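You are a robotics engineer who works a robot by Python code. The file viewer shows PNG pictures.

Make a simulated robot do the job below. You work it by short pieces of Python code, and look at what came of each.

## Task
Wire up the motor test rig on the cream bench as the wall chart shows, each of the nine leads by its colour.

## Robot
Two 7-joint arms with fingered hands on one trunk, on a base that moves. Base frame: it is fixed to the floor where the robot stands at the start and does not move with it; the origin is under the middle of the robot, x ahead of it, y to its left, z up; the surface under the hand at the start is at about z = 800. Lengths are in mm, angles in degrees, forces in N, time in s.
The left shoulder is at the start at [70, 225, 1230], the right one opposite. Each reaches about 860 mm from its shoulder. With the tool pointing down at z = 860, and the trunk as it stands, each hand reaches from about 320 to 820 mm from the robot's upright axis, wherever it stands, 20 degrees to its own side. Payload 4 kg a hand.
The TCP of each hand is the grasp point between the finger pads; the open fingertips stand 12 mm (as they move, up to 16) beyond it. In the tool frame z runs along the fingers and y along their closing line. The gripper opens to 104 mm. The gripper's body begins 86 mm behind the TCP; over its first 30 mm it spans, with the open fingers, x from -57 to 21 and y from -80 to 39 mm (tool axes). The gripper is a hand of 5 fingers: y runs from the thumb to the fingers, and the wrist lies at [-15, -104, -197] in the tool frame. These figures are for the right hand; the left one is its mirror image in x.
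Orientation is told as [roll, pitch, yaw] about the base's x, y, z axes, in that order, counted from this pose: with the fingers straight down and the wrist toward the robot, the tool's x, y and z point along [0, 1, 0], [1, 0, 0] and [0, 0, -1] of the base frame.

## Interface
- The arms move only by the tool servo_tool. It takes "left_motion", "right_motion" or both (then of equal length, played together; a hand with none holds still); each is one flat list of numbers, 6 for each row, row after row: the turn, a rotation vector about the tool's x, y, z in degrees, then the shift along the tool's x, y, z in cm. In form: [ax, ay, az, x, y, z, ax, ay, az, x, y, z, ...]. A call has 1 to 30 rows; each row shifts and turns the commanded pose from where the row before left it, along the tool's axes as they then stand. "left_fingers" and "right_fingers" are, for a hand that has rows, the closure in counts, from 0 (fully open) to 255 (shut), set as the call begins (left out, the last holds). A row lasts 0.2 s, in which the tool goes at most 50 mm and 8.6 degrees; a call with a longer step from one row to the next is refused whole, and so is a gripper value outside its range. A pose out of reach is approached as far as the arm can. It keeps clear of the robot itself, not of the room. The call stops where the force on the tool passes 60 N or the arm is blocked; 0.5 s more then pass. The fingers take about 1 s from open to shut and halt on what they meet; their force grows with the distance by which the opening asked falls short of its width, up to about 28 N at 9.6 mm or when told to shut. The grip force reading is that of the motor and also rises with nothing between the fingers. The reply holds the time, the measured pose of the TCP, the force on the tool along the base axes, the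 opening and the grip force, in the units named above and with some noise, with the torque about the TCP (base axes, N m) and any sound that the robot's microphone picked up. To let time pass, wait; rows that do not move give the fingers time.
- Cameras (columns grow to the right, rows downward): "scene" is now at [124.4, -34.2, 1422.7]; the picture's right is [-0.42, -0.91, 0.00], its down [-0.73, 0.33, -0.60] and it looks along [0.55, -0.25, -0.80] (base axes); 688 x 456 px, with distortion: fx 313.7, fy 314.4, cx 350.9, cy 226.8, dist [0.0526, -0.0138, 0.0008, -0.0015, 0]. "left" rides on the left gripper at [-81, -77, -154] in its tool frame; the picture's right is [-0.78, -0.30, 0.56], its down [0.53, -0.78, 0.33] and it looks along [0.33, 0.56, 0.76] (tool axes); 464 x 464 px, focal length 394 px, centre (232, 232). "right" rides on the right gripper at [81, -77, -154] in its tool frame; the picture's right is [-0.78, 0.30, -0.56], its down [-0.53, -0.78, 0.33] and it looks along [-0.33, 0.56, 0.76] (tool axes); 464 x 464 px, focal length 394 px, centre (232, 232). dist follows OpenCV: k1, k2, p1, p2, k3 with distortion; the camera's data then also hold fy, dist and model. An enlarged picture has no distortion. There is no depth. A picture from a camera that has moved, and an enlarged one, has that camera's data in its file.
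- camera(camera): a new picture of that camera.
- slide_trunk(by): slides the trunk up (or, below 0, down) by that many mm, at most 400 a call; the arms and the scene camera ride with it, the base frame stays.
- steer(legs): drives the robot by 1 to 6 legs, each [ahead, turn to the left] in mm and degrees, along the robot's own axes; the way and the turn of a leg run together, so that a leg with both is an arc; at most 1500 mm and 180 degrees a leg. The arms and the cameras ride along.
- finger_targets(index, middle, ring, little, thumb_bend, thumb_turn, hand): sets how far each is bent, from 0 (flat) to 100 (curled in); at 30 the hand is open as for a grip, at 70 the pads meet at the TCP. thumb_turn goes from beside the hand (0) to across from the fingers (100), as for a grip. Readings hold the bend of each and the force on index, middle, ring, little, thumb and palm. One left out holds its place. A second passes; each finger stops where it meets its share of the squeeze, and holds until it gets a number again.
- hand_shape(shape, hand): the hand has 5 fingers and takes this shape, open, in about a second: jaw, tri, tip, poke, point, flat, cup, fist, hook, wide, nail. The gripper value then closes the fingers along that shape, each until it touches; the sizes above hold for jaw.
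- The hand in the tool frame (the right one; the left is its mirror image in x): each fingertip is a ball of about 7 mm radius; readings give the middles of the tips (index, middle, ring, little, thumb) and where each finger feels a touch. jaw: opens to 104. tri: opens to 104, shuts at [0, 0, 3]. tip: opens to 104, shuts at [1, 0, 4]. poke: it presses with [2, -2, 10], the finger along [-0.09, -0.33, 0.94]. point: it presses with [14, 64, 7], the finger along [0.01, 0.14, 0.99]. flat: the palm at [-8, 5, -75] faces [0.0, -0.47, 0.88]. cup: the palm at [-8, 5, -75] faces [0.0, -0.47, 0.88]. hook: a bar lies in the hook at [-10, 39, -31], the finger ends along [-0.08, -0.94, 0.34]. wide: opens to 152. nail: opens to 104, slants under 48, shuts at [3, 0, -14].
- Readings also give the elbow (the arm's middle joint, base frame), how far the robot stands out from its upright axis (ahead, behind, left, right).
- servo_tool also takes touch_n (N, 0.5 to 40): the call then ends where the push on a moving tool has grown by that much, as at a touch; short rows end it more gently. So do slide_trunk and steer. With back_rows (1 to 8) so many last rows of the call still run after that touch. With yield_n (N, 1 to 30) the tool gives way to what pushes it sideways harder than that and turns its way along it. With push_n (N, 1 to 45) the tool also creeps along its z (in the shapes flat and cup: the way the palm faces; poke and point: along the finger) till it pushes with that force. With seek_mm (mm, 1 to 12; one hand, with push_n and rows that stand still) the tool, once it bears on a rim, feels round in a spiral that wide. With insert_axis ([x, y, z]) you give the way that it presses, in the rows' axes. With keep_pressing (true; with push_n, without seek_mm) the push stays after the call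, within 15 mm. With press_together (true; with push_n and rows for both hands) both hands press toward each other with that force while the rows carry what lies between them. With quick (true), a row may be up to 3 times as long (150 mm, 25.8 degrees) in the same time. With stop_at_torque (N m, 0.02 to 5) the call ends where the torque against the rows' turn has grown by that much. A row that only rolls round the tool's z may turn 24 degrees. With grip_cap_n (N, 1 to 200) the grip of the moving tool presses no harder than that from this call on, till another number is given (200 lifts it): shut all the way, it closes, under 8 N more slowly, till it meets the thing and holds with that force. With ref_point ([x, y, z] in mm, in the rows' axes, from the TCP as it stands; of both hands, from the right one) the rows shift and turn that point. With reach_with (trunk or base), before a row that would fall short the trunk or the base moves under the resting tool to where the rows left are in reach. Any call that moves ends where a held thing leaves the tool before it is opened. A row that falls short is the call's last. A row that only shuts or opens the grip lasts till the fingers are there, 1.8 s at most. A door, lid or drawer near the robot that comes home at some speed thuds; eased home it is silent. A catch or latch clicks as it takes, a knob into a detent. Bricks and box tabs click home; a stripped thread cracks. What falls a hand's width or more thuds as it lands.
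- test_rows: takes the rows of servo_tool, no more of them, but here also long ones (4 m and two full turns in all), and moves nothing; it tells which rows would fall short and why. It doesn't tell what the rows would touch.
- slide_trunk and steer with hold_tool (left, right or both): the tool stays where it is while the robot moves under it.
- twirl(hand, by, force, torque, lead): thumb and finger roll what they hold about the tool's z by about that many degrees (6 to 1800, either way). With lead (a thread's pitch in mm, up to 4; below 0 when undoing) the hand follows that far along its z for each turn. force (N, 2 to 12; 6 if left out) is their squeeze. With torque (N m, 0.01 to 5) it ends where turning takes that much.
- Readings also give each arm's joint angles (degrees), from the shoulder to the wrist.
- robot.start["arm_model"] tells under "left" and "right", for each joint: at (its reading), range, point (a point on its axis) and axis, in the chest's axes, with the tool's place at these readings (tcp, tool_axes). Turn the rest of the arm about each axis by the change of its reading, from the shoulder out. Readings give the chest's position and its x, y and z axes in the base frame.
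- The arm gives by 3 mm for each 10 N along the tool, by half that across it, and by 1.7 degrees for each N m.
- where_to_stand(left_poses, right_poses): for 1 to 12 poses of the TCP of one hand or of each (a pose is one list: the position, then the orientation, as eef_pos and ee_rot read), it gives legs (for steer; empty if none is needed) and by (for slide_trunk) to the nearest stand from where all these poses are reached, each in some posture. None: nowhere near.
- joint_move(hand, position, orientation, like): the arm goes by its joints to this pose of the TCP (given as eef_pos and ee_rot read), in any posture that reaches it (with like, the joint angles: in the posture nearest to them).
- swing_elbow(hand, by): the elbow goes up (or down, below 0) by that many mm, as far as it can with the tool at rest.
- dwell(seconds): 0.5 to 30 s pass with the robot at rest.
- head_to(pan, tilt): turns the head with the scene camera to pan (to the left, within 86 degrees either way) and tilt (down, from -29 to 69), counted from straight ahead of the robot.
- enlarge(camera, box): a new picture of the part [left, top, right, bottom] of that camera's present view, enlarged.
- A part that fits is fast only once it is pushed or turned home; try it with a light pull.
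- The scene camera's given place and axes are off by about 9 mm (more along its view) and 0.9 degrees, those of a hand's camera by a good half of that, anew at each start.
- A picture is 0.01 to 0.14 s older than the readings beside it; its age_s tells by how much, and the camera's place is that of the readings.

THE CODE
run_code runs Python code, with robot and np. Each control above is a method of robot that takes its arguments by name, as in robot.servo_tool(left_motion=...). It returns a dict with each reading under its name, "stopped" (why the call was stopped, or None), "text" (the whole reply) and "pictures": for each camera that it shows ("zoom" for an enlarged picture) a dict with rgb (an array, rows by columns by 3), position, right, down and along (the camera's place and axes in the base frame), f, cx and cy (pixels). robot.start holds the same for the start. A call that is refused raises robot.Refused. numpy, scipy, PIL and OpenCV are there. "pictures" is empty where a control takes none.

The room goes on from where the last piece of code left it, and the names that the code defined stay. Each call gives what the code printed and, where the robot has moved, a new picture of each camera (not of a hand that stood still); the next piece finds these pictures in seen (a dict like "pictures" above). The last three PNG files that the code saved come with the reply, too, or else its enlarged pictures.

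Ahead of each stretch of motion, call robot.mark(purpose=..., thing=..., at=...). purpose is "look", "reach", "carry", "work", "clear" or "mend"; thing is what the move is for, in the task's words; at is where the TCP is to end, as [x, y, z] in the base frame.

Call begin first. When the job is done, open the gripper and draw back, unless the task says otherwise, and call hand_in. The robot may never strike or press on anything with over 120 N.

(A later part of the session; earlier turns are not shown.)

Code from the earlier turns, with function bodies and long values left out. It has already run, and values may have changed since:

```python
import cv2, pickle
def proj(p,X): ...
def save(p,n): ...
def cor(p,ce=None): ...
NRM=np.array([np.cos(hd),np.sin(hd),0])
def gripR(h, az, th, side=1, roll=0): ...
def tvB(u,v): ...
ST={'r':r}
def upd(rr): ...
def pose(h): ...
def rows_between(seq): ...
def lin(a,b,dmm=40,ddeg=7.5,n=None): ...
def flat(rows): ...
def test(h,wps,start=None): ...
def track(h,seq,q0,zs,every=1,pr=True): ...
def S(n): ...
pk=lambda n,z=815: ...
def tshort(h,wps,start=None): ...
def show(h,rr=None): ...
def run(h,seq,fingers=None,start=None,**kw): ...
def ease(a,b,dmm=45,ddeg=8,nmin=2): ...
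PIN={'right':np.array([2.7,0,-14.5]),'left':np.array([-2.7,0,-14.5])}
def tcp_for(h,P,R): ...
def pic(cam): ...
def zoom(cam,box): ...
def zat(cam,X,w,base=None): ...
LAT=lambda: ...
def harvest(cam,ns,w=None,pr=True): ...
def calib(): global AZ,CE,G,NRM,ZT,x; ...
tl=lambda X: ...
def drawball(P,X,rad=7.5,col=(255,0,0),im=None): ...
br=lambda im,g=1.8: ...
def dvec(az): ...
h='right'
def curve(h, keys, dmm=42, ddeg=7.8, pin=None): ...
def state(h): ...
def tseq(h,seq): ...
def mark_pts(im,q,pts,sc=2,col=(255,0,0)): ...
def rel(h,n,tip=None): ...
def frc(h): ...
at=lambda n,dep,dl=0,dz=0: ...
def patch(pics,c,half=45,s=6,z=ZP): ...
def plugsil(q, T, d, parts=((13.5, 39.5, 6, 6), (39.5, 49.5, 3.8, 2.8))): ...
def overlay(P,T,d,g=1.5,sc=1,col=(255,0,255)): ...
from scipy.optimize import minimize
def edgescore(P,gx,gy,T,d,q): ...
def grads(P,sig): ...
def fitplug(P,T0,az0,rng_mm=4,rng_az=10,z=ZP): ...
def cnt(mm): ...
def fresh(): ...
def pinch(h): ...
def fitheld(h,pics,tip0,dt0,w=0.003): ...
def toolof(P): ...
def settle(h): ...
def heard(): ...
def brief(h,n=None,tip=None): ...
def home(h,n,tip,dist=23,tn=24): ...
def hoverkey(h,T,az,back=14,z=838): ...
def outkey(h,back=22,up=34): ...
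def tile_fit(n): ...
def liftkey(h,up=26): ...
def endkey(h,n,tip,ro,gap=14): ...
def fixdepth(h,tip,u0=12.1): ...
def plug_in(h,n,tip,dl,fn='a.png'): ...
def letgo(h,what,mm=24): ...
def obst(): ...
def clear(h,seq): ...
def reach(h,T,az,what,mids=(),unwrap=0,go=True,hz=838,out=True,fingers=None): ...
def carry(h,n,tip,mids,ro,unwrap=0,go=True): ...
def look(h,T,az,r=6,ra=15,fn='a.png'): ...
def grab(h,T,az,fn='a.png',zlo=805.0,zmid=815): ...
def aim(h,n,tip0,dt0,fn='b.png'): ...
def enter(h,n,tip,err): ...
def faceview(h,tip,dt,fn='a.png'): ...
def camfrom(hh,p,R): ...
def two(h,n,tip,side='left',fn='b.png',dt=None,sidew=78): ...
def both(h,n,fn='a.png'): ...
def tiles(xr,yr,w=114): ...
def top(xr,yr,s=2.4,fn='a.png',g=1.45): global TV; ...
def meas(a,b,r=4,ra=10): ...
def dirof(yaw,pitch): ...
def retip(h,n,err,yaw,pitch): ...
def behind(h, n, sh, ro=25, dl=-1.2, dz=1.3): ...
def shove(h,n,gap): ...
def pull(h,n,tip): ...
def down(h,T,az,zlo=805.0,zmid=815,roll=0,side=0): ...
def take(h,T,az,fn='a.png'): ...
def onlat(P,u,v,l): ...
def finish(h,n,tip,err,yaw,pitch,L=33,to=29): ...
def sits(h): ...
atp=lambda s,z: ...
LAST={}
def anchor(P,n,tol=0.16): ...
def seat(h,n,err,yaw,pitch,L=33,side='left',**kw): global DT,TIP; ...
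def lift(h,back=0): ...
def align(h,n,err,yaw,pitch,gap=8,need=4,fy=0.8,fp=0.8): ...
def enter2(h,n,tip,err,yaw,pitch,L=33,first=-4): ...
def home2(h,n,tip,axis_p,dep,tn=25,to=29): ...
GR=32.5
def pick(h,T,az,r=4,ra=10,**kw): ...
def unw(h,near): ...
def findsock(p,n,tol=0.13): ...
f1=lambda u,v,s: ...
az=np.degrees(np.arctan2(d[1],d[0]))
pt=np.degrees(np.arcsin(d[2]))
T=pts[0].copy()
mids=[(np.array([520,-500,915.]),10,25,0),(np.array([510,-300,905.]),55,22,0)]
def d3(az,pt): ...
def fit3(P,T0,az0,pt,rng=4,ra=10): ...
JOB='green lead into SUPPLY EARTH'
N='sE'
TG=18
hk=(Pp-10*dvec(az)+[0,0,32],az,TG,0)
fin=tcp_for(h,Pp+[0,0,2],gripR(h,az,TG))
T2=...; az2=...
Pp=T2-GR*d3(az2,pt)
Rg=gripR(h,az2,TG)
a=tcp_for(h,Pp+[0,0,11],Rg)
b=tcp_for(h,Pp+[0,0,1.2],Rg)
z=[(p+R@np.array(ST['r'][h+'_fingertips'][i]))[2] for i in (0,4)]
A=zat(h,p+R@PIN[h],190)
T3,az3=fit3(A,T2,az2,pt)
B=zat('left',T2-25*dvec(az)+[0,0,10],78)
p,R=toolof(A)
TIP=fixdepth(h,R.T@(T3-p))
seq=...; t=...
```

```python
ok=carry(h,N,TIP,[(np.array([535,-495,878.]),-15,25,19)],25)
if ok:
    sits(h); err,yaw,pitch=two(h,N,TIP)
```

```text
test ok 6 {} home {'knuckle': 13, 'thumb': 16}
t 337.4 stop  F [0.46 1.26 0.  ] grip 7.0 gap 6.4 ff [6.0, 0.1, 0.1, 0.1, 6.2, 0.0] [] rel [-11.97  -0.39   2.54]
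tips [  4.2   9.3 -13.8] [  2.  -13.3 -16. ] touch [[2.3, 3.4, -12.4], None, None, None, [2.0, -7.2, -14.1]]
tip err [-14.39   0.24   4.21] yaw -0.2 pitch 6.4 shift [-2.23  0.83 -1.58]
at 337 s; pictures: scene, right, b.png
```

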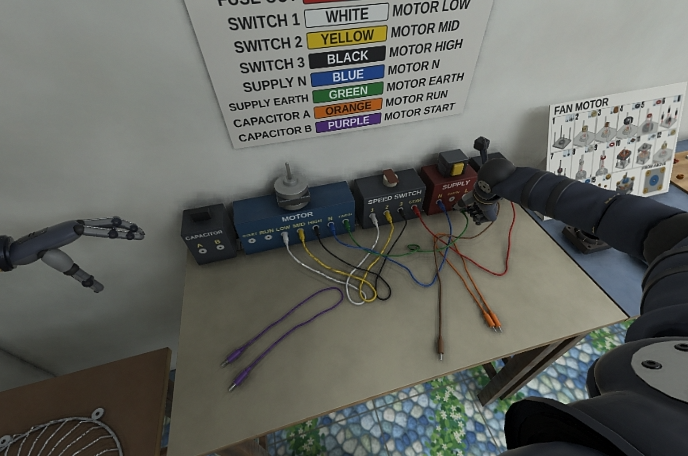

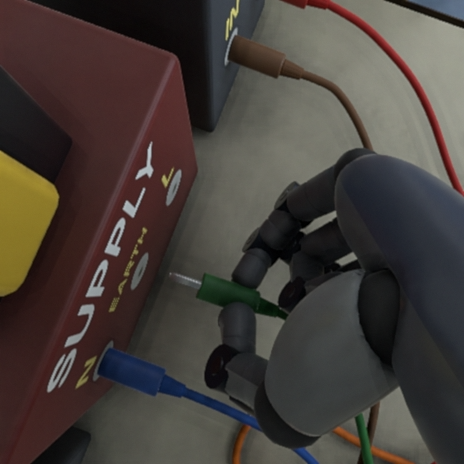

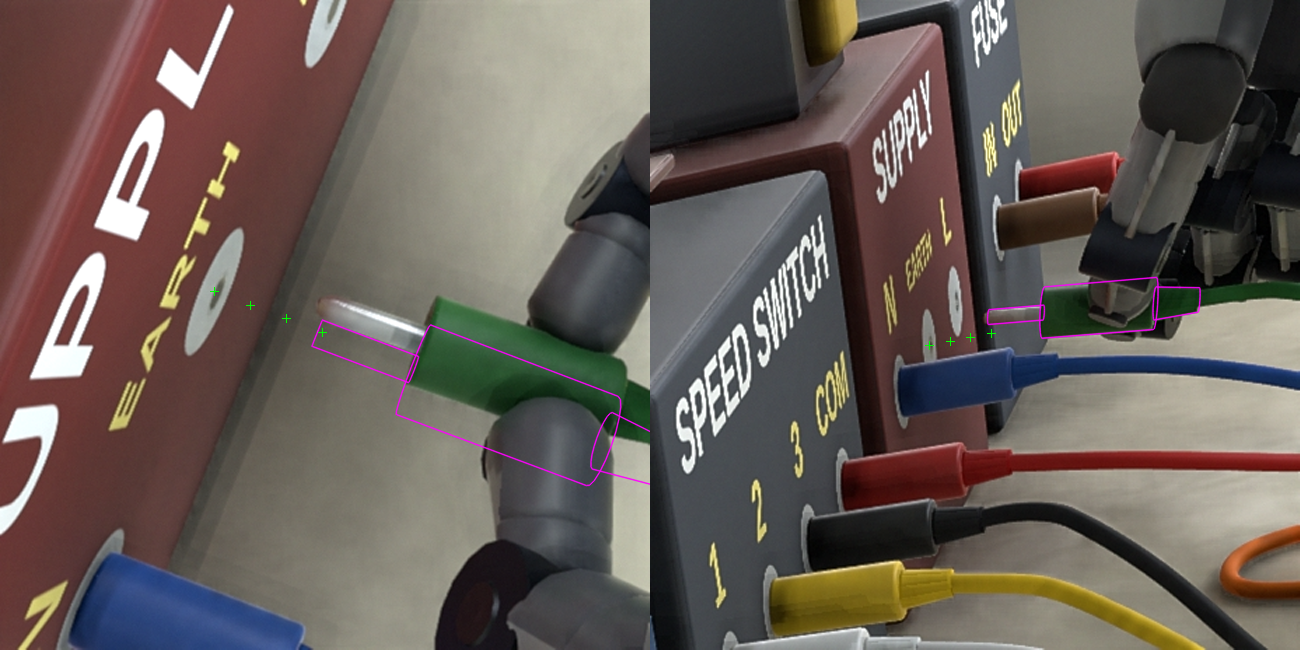

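```python
TIP,DT=retip(h,N,err+np.array([0,-3.6,-0.3]),yaw,pitch)
err,yaw,pitch=two(h,N,TIP,dt=DT)
```

```text
tip err [-13.93  -3.11   3.35] yaw 1.8 pitch 6.9 shift [ 0.51 -0.8  -0.83]
at 337 s; pictures: b.png
```

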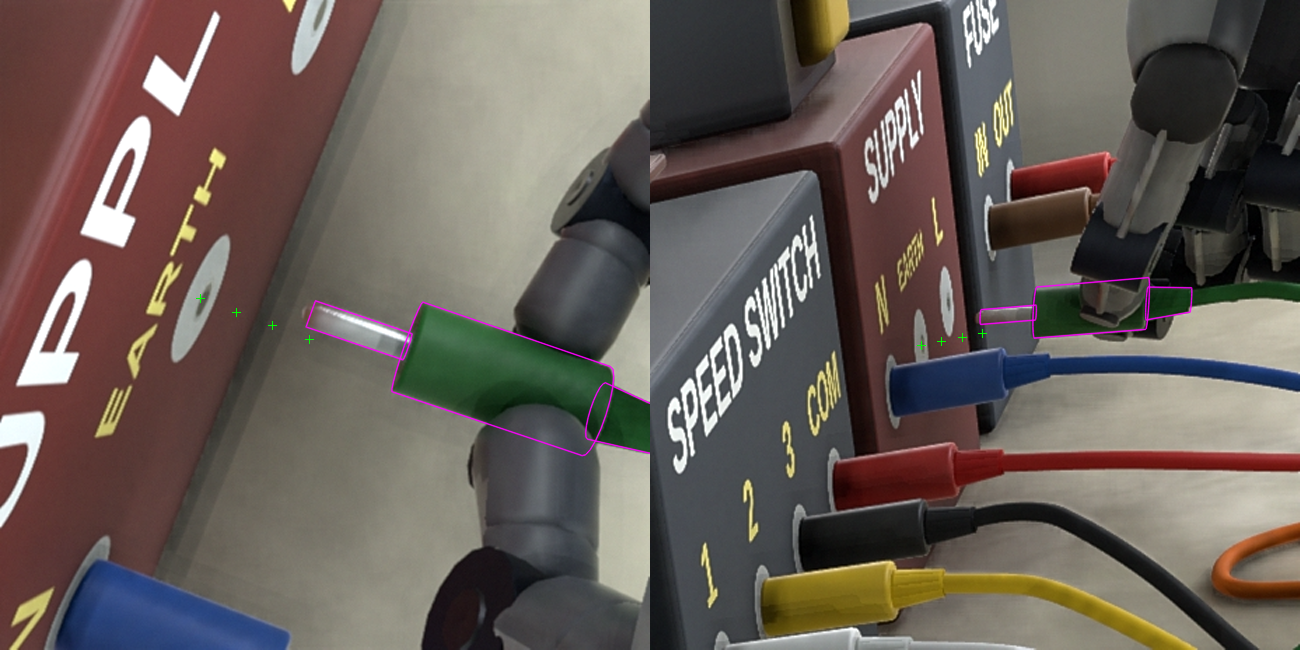

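```python
ok=seat(h,N,err,yaw,pitch,L=33,fp=0.7)
print(ok)
```

```text
k 1 left [1.79 2.08] {'knuckle': 12, 'thumb': 11} ok
t 338.2 stop  F [ 0.68  0.18 -0.8 ] grip 6.4 gap 6.4 ff [6.1, 0.0, 0.0, 0.0, 6.2, 0.0] [] rel [-7.54  0.57 -1.21]
tip err [-7.26  0.7  -1.5 ] yaw 2.1 pitch 1.7 shift [ 0.28 -0.08 -0.22]
t 340.7 stop stopped in row 9 (right hand): the force on the tool changed F [-0.57 -0.27  0.1 ] grip 6.7 gap 6.4 ff [6.2, 0.0, 0.1, 0.0, 6.5, 0.1] [] rel [ 2.56 -0.51  0.83]
  depth 2.8
tips [  4.2   9.3 -13.8] [  2.  -13.3 -16. ] touch [[3.3, 3.7, -13.5], None, None, None, [1.6, -7.3, -14.0]]
t 343.2 stop  F [-24.57   3.62   0.1 ] grip 27.9 gap 4.3 ff [25.7, 0.0, 0.0, 0.1, 30.1, 0.0] ['heard: snap'] rel [19.35 -0.81  0.32]
t 344.3 stop  F [ 6.67 -1.15 -1.  ] grip 27.8 gap 4.0 ff [26.4, 0.1, 0.0, 0.0, 24.9, 0.1] [] rel [15.76 -0.28  0.91]
SNAPPED
True
at 344 s; pictures: scene, right, b.png, a.png
```

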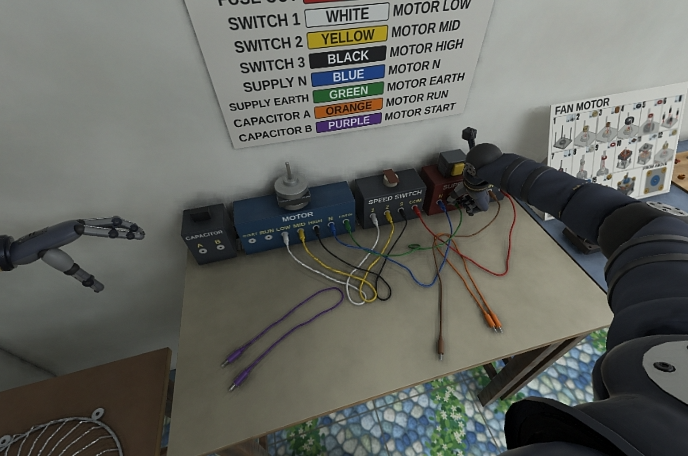

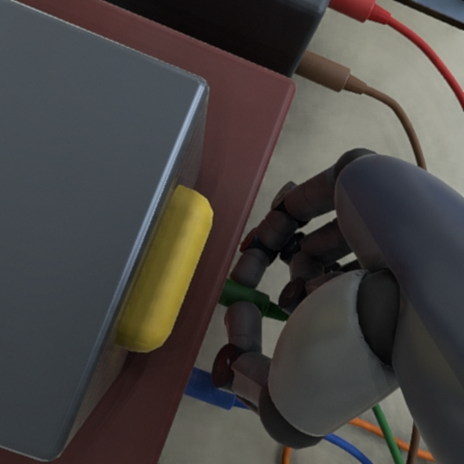

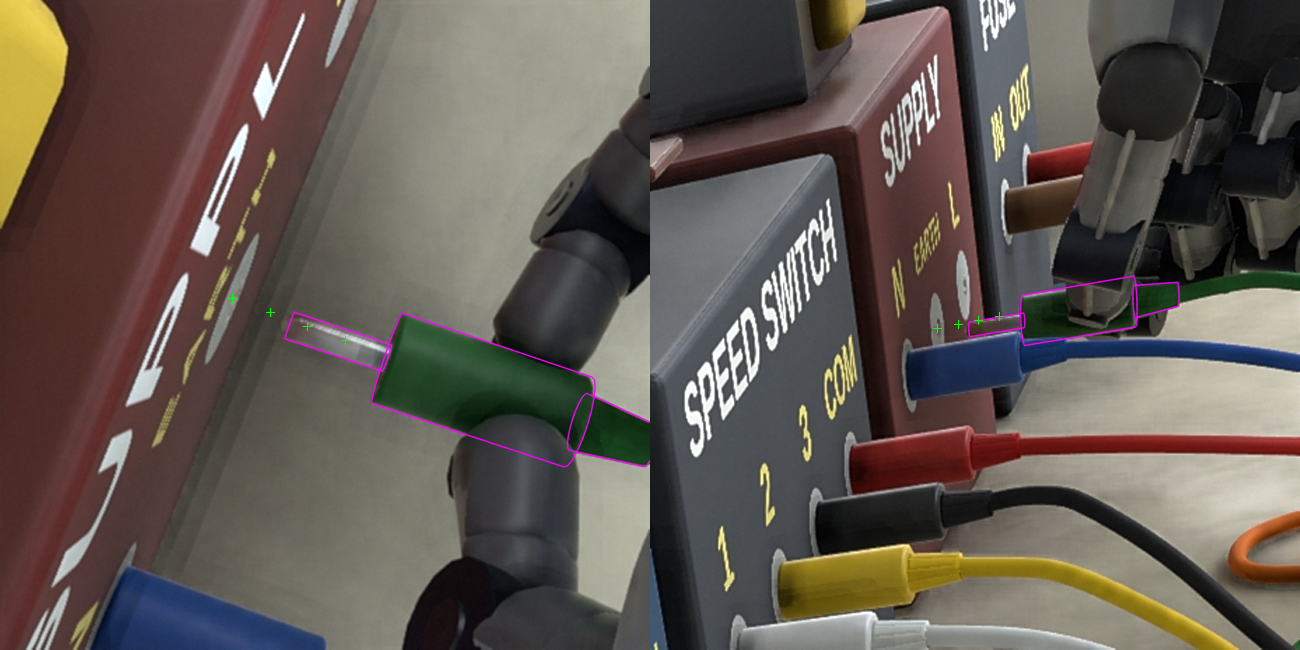

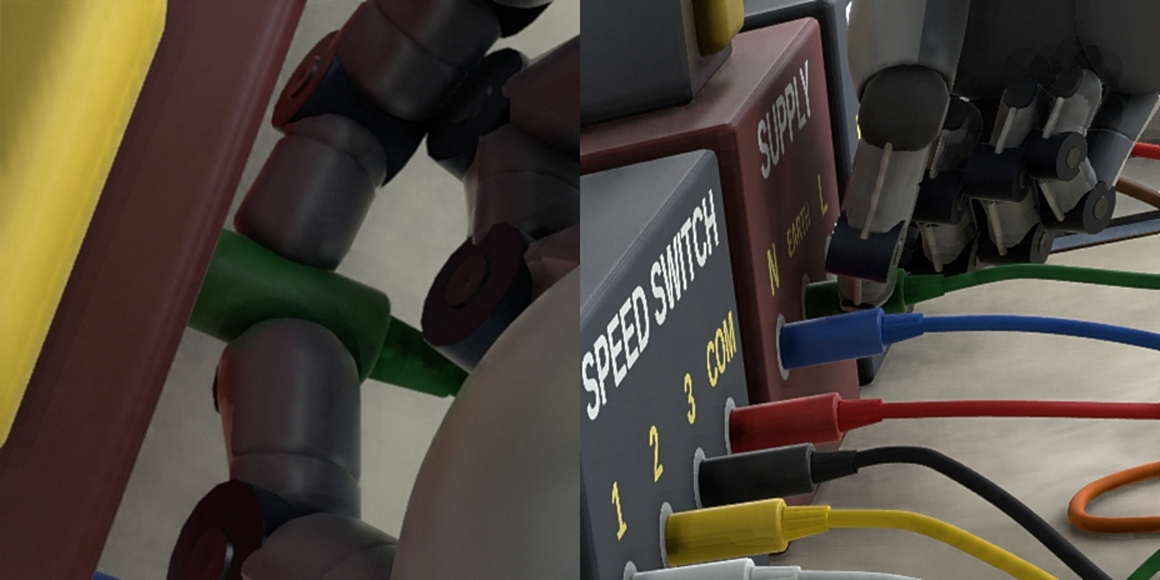

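```python
img=top((220,660),(-720,-120),s=2.4,fn='a.png')
```

```text
at 344 s; pictures: a.png
```

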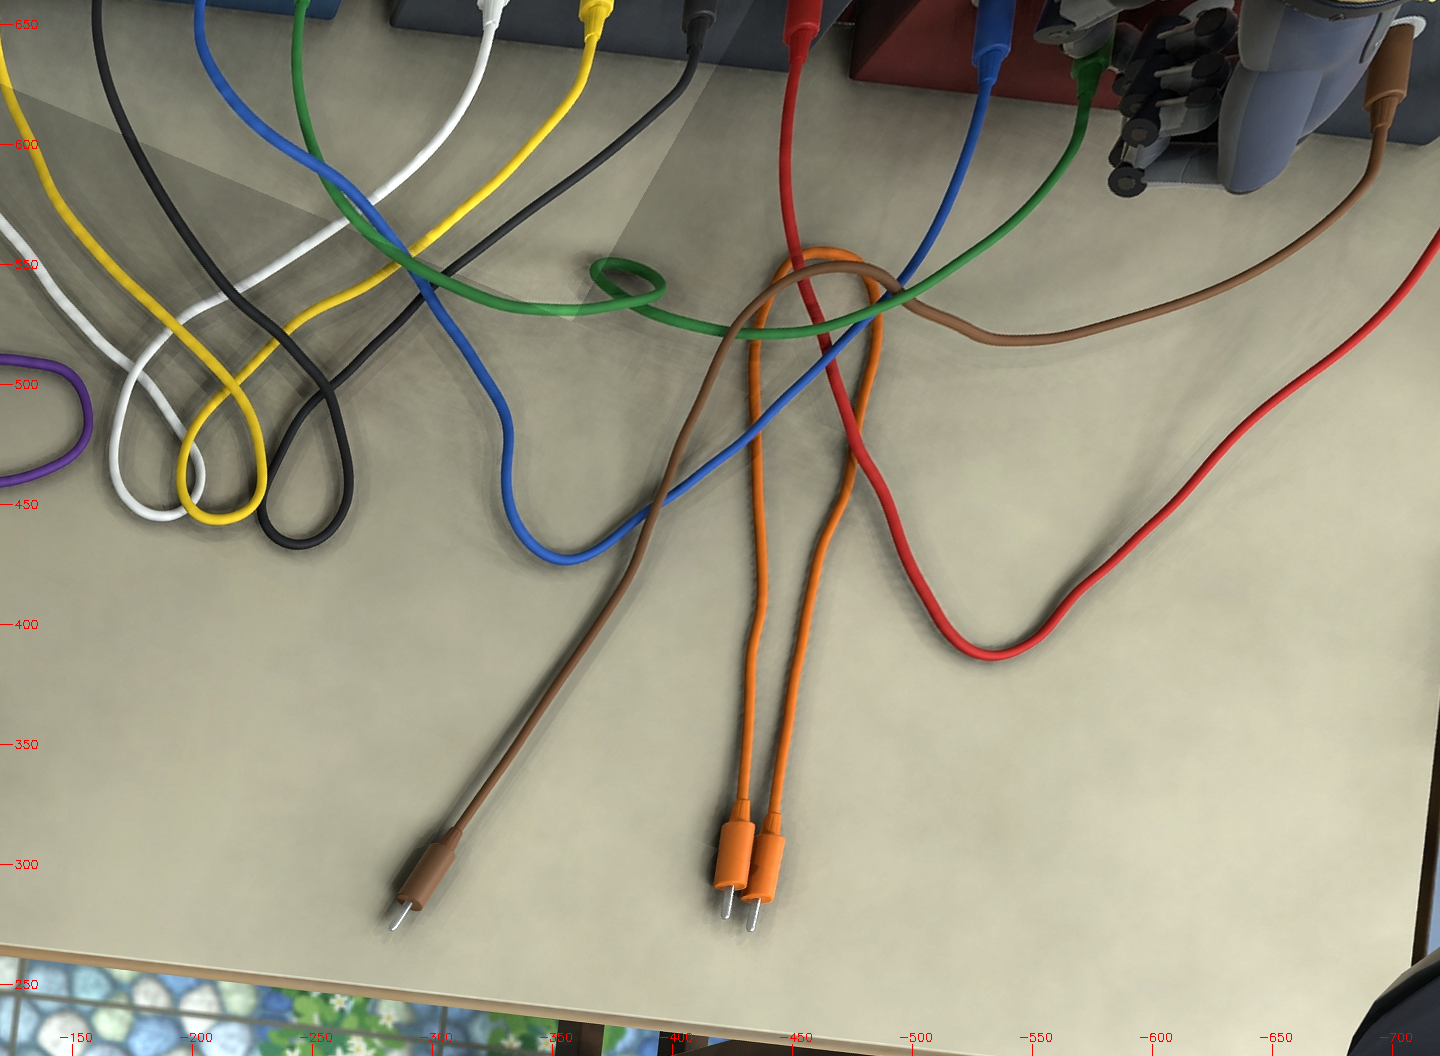

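```python
T,az,img=meas((392,929),(459,829)); save(img,'b.png')
if az>0: az-=360
mids=[(np.array([490,-490,905.]),-60,25,10),(np.array([370,-370,885.]),-160,25,0)]
if reach(h,T,az,'brown lead',mids,go=False) is False: pass
print(ST['r']['right_joints'] if 'right_joints' in ST['r'] else [k for k in ST['r']])
```

```text
[ 272.1  -281.85  805.8 ] 146.4
test ok 31 {}
['stopped', 'text', 'time', 'left_eef_pos', 'left_ee_rot', 'left_ft_force', 'left_ft_torque', 'left_finger_gap', 'left_grip_force', 'left_shape', 'left_bend', 'left_finger forces', 'left_fingertips', 'left_joint angles', 'left_elbow', 'right_eef_pos', 'right_ee_rot', 'right_ft_force', 'right_ft_torque', 'right_finger_gap', 'right_grip_force', 'right_shape', 'right_bend', 'right_finger forces', 'right_fingertips', 'right_touch', 'right_joint angles', 'right_elbow', "right joints allow a turn about the tool's z of", 'trunk travel left (down, up)', 'robot x, y, heading', 'stands out', 'chest position', 'chest axes', 'head pan, tilt', 'pictures']
at 344 s; pictures: scene, b.png
```

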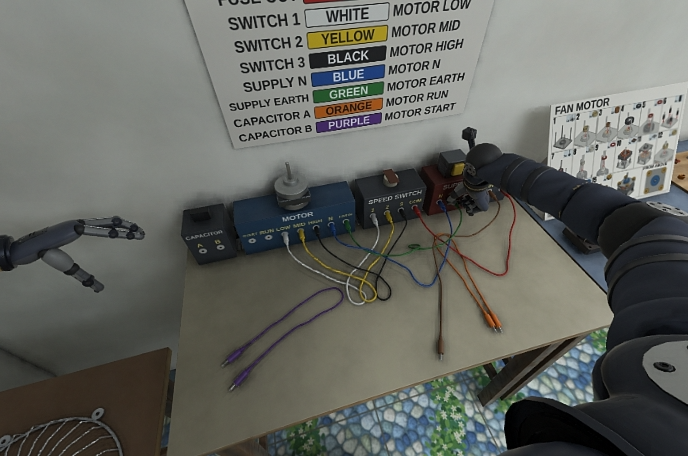

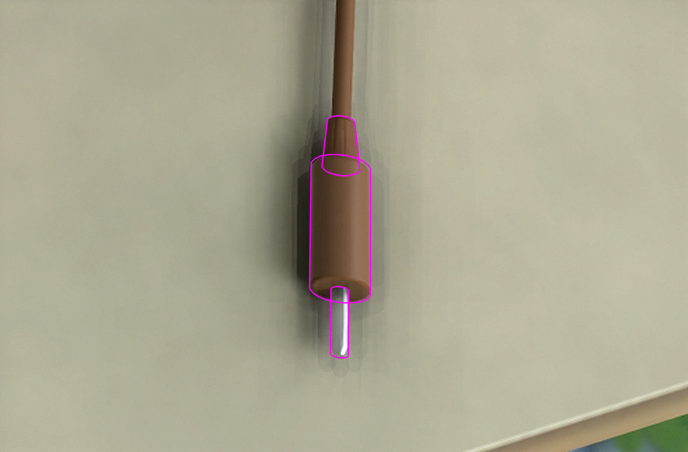

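```python
letgo(h,'green lead',20)
JOB='brown lead into SUPPLY L'; N='sL'
TIP=None
if reach(h,T,az,'brown lead',mids,fingers=cnt(24)):
    TIP=pick(h,T,az)
if TIP is not None:
    m2=[(np.array([335,-360,870.]),-175,25,0),(np.array([420,-480,885.]),-100,25,5),(np.array([510,-555,876.]),-38,25,17)]
    if carry(h,N,TIP,m2,24,unwrap=unw(h,-214)):
        sits(h); err,yaw,pitch=two(h,N,TIP)
```

```text
test ok 31 {}
t 353.8 stop  F [-0.23  0.28  0.5 ] grip 0.0 gap 24.0 ff [0.0, 0.0, 0.0, 0.0, 0.1, 0.0] [] rel 
plug [ 272.7  -282.53  805.8 ] -213.6 moved [ 0.6  -0.68] -0.0
t 356.4 stop stopped in row 4 (right hand): the force on the tool changed F [ 0.36 -0.46  0.9 ] grip 0.0 gap 24.1 ff [0.0, 0.1, 0.0, 0.0, 0.4, 0.0] [] rel 
pinch at [ 299.32 -300.76  807.24] want [ 299.78 -300.5   805.8 ] tips z [806.5 807.5]
t 358.1 stop  F [ 0.99 -0.69  3.  ] grip 5.1 gap 7.3 ff [4.8, 0.0, 0.1, 0.1, 6.1, 0.1] [] rel 
tip in hand [32.25 -3.01  1.69] [ 0.91 -0.01  0.42]
tips [  4.    9.4 -13.9] [  2.9 -12.3 -16.1] touch [[3.5, 5.0, -13.2], None, None, None, [2.4, -8.6, -12.9]]
t 359.2 stop  F [-0.42  0.15  0.  ] grip 3.1 gap 6.2 ff [3.8, 0.1, 0.0, 0.0, 3.8, 0.0] [] rel 
tips [  3.4   8.4 -13.1] [  2.  -12.3 -15.7] touch [[3.1, 3.6, -12.5], None, None, None, [1.5, -7.6, -14.7]]
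test ok 29 {} home {'knuckle': 14, 'thumb': 17}
t 365.5 stop  F [-0.33  0.26 -1.1 ] grip 2.8 gap 4.6 ff [3.7, 0.0, 0.0, 0.1, 3.5, 0.0] [] rel [-13.22   0.46   2.03]
tips [  3.4   8.5 -12.8] [  3.2 -12.9 -14.9] touch [[3.2, 3.7, -12.5], None, None, None, [2.0, -7.2, -12.9]]
  no ring in left
tip err [-14.38  -1.18   0.49] yaw 0.6 pitch 4.4 shift [-1.08 -1.84 -3.68]
at 365 s; pictures: scene, right, c.png, a.png, b.png
```

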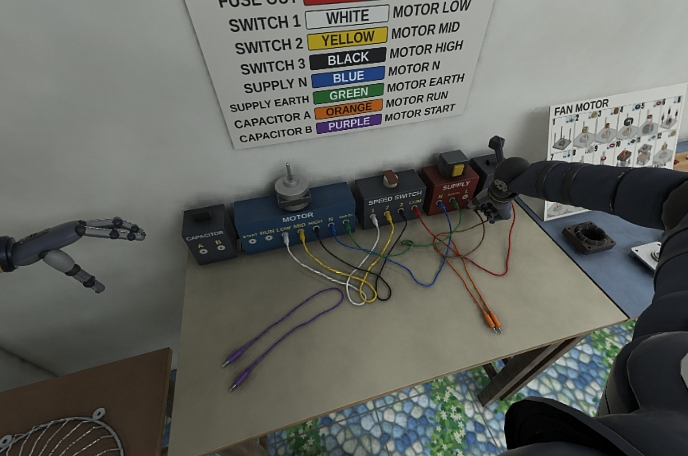

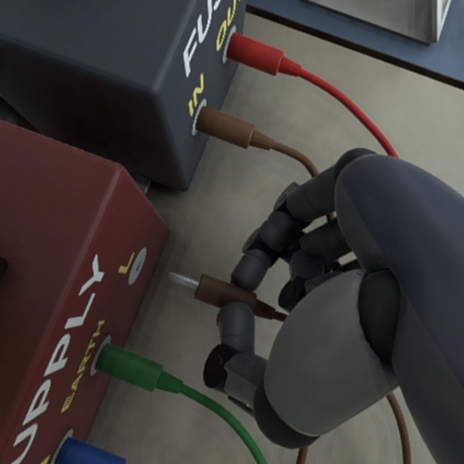

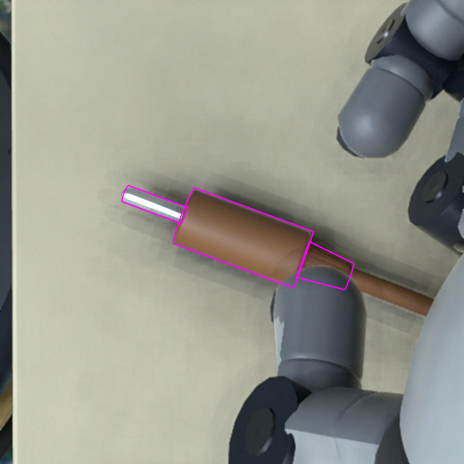

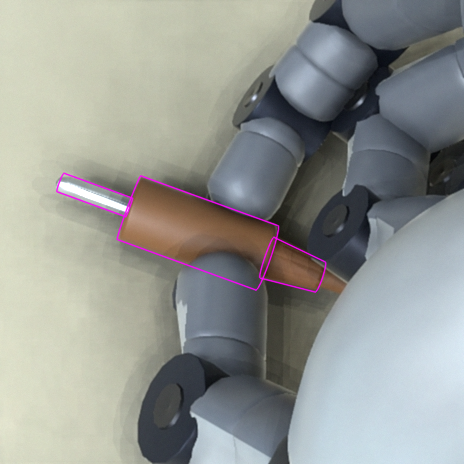

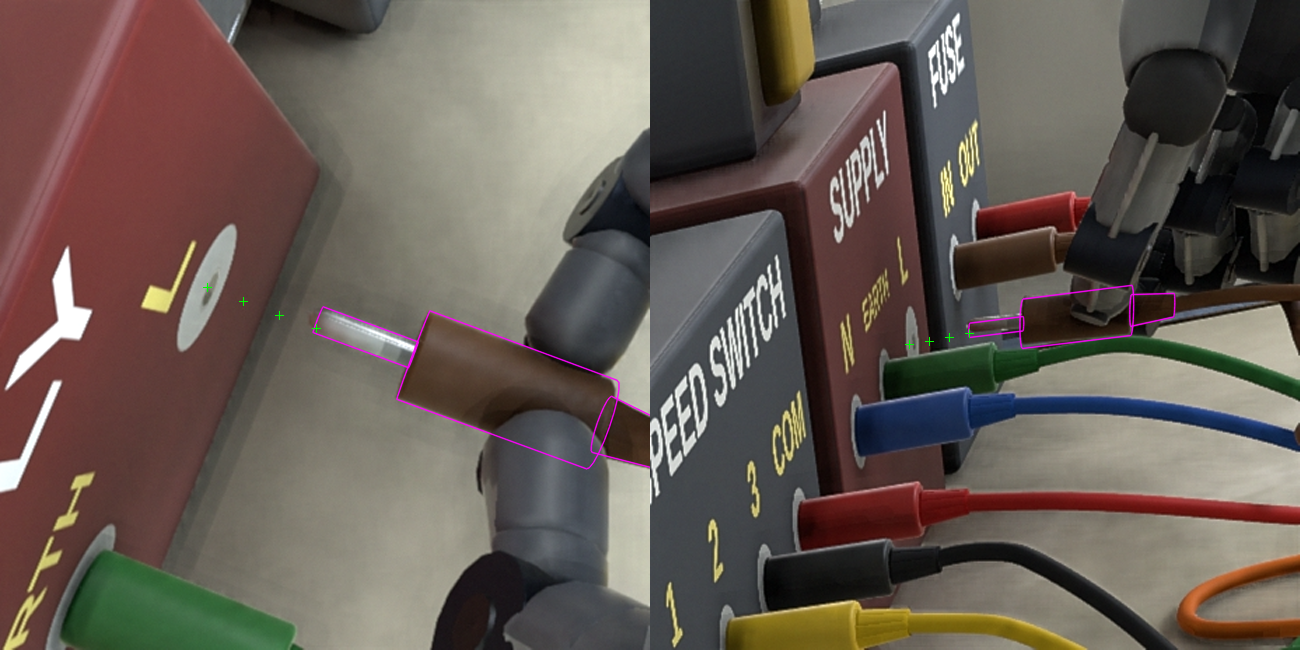

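```python
print({k:v.round(2) for k,v in LAST.items() if k[0]=='left'})
LAST[('left','sL')]=0.5*(LAST[('left','sE')]+LAST[('left','IN')])
TIP,DT=retip(h,N,err,yaw,pitch)
err,yaw,pitch=two(h,N,TIP,dt=DT)
```

```text
{('left', 'COM'): array([ 1.15, -1.14]), ('left', 'mN'): array([-0.54, -1.02]), ('left', 'mE'): array([ 1.4 , -1.09]), ('left', 'sN'): array([ 0.68, -2.16]), ('left', 'IN'): array([ 0.18, -0.93]), ('left', 'sE'): array([3.05, 0.26])}
  no ring in left
  using the last offset [ 1.61 -0.33]
tip err [-13.23  -1.28  -0.9 ] yaw 0.3 pitch 1.9 shift [ 1.08  0.07 -0.09]
at 365 s; pictures: b.png
```

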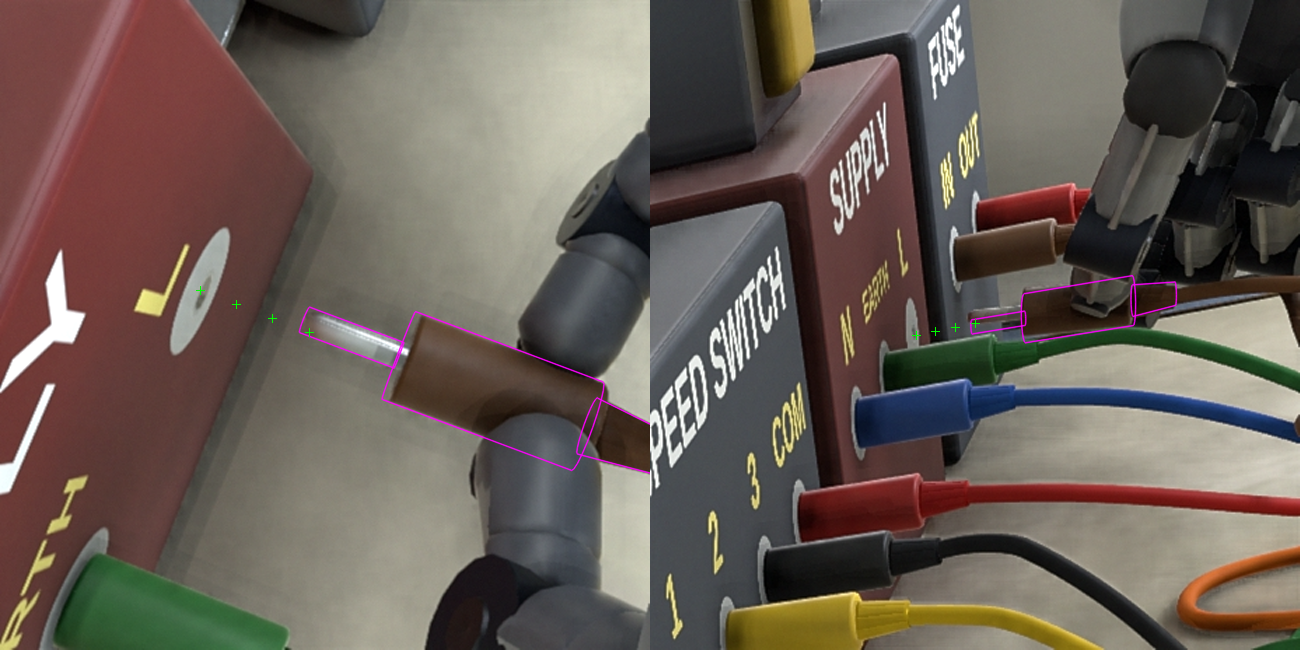

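```python
LAST[('left','sL')]=np.array([0.6,-1.4])
TIP,DT=retip(h,N,np.array([-14.2,-1.3,0.5]),0.5,5.0)
err,yaw,pitch=two(h,N,TIP,dt=DT)
B=zat('left',S(N)-NRM*22,78); im=br(B['rgb'],1.9); im=cv2.resize(im[150:330,110:400],None,fx=4.5,fy=4.5,interpolation=cv2.INTER_CUBIC); save(im,'a.png')
print((proj(cor(B),[S(N),S(N)-NRM*14,S(N)-NRM*14+[0,0,5]])-[110,150]+.5)*4.5)
```

```text
no ring in left
  using the last offset [ 0.6 -1.4]
tip err [-14.22  -1.32  -0.72] yaw 0.2 pitch 4.3 shift [-0.05  0.16 -0.84]
[[259.73 433.66]
 [439.43 398.63]
 [432.72 335.6 ]]
at 365 s; pictures: b.png, a.png
```

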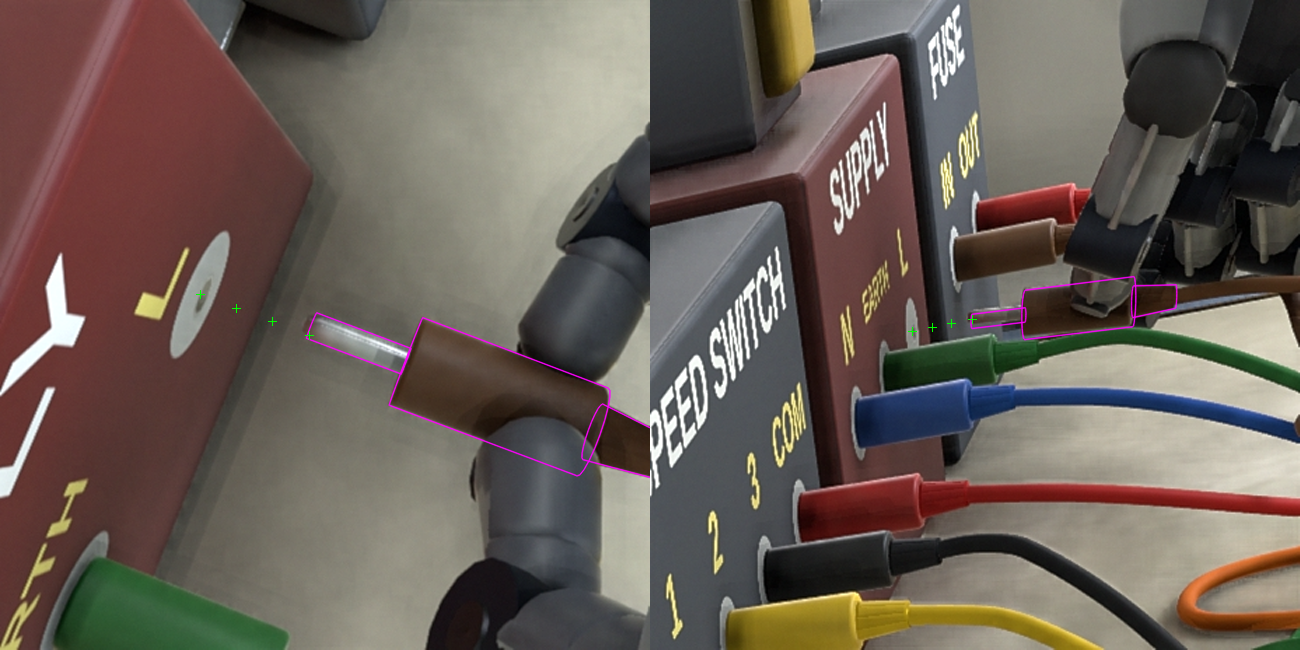

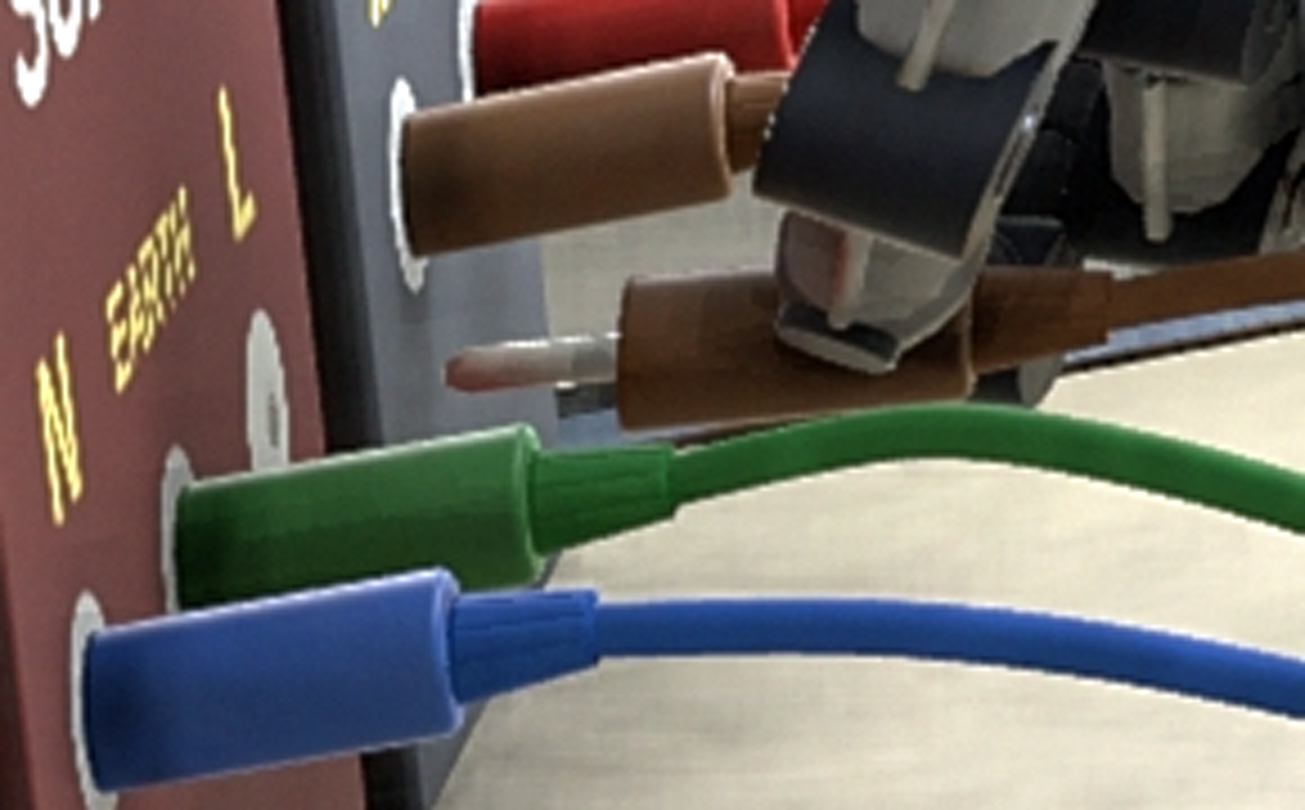

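```python
LAST[('left','sL')]=np.array([0.9,-1.1])
TIP,DT=align(h,N,np.array([-14.2,-1.3,0.4]),0.3,5.5,fp=0.6)
err,yaw,pitch=two(h,N,TIP,dt=DT)
B=zat('left',S(N)-NRM*22,78); im=br(B['rgb'],1.9); im=cv2.resize(im[150:330,110:400],None,fx=4.5,fy=4.5,interpolation=cv2.INTER_CUBIC); save(im,'a.png')
print((proj(cor(B),[S(N),S(N)-NRM*8,S(N)-NRM*8+[0,0,5]])-[110,150]+.5)*4.5)
```

```text
k 1 left [0.3 2.2] {'knuckle': 14, 'thumb': 15} ok
t 366.3 stop  F [-0.24  0.37 -1.3 ] grip 3.3 gap 4.6 ff [4.0, 0.0, 0.1, 0.0, 3.8, 0.1] [] rel [-7.03 -0.01  0.52]
  no ring in left
  using the last offset [ 0.9 -1.1]
tip err [-6.99  0.96  2.16] yaw 0.9 pitch 2.9 shift [0.05 0.69 1.3 ]
[[254.72 438.54]
 [357.   418.58]
 [350.05 355.85]]
at 366 s; pictures: scene, right, b.png, a.png
```

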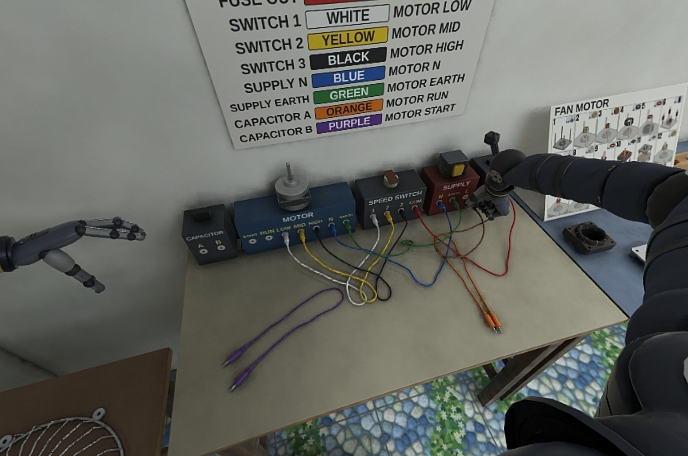

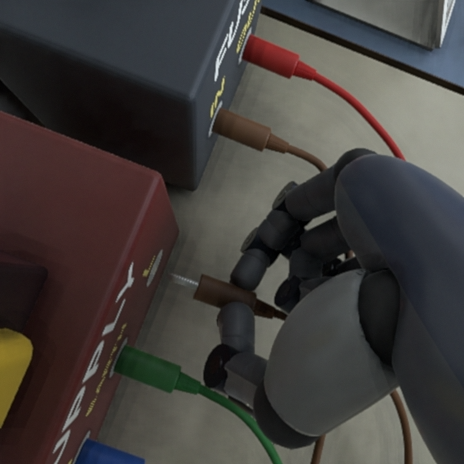

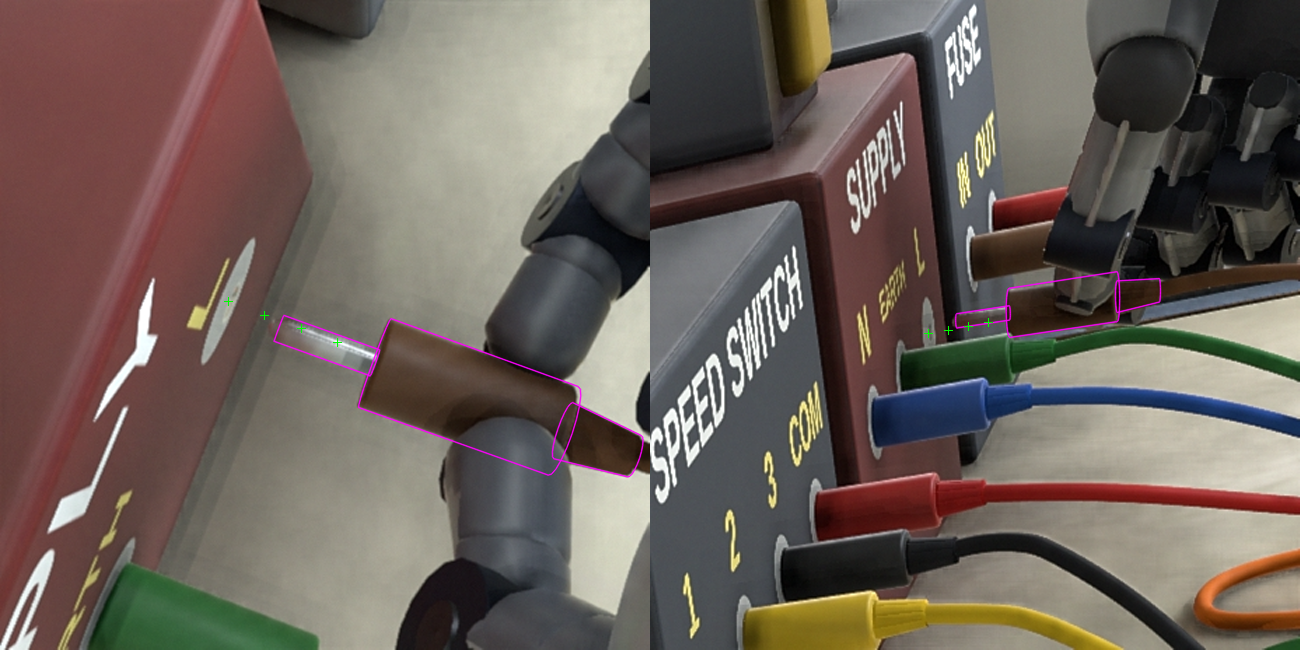

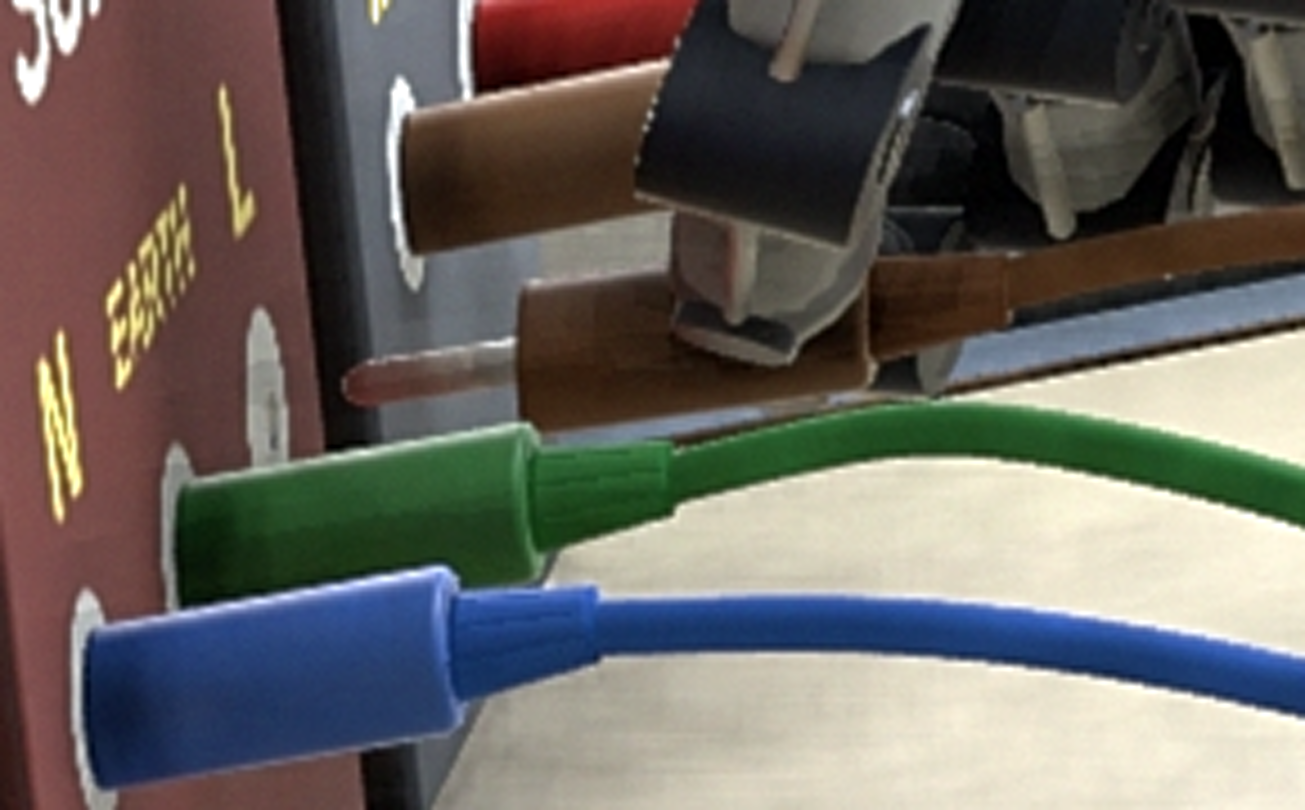

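```python
err=np.array([-6.8,0.9,1.4]); TIP,DT=retip(h,N,err,yaw,pitch)
ok=finish(h,N,TIP,err,yaw,pitch,L=33)
```

```text
t 368.4 stop  F [-2.89 -1.14  0.6 ] grip 6.8 gap 4.4 ff [5.3, 0.0, 0.0, 0.0, 4.8, 0.1] [] rel [4.01 0.48 0.8 ]
  depth 4.0
tips [  3.6   7.3 -13.1] [  1.3 -13.3 -14.6] touch [[3.3, 4.1, -10.8], None, None, None, [3.4, -7.5, -12.1]]
t 370.7 stop  F [-22.07   3.71   1.7 ] grip 28.4 gap 3.7 ff [26.9, 0.1, 0.0, 0.1, 29.8, 0.0] ['heard: snap'] rel [20.07 -0.34  0.48]
t 372.3 stop  F [ 5.93 -2.54 -1.5 ] grip 28.1 gap 2.5 ff [28.9, 0.1, 0.0, 0.0, 26.1, 0.0] [] rel [18.46  1.06  0.26]
SNAPPED
at 372 s; pictures: scene, right, a.png
```

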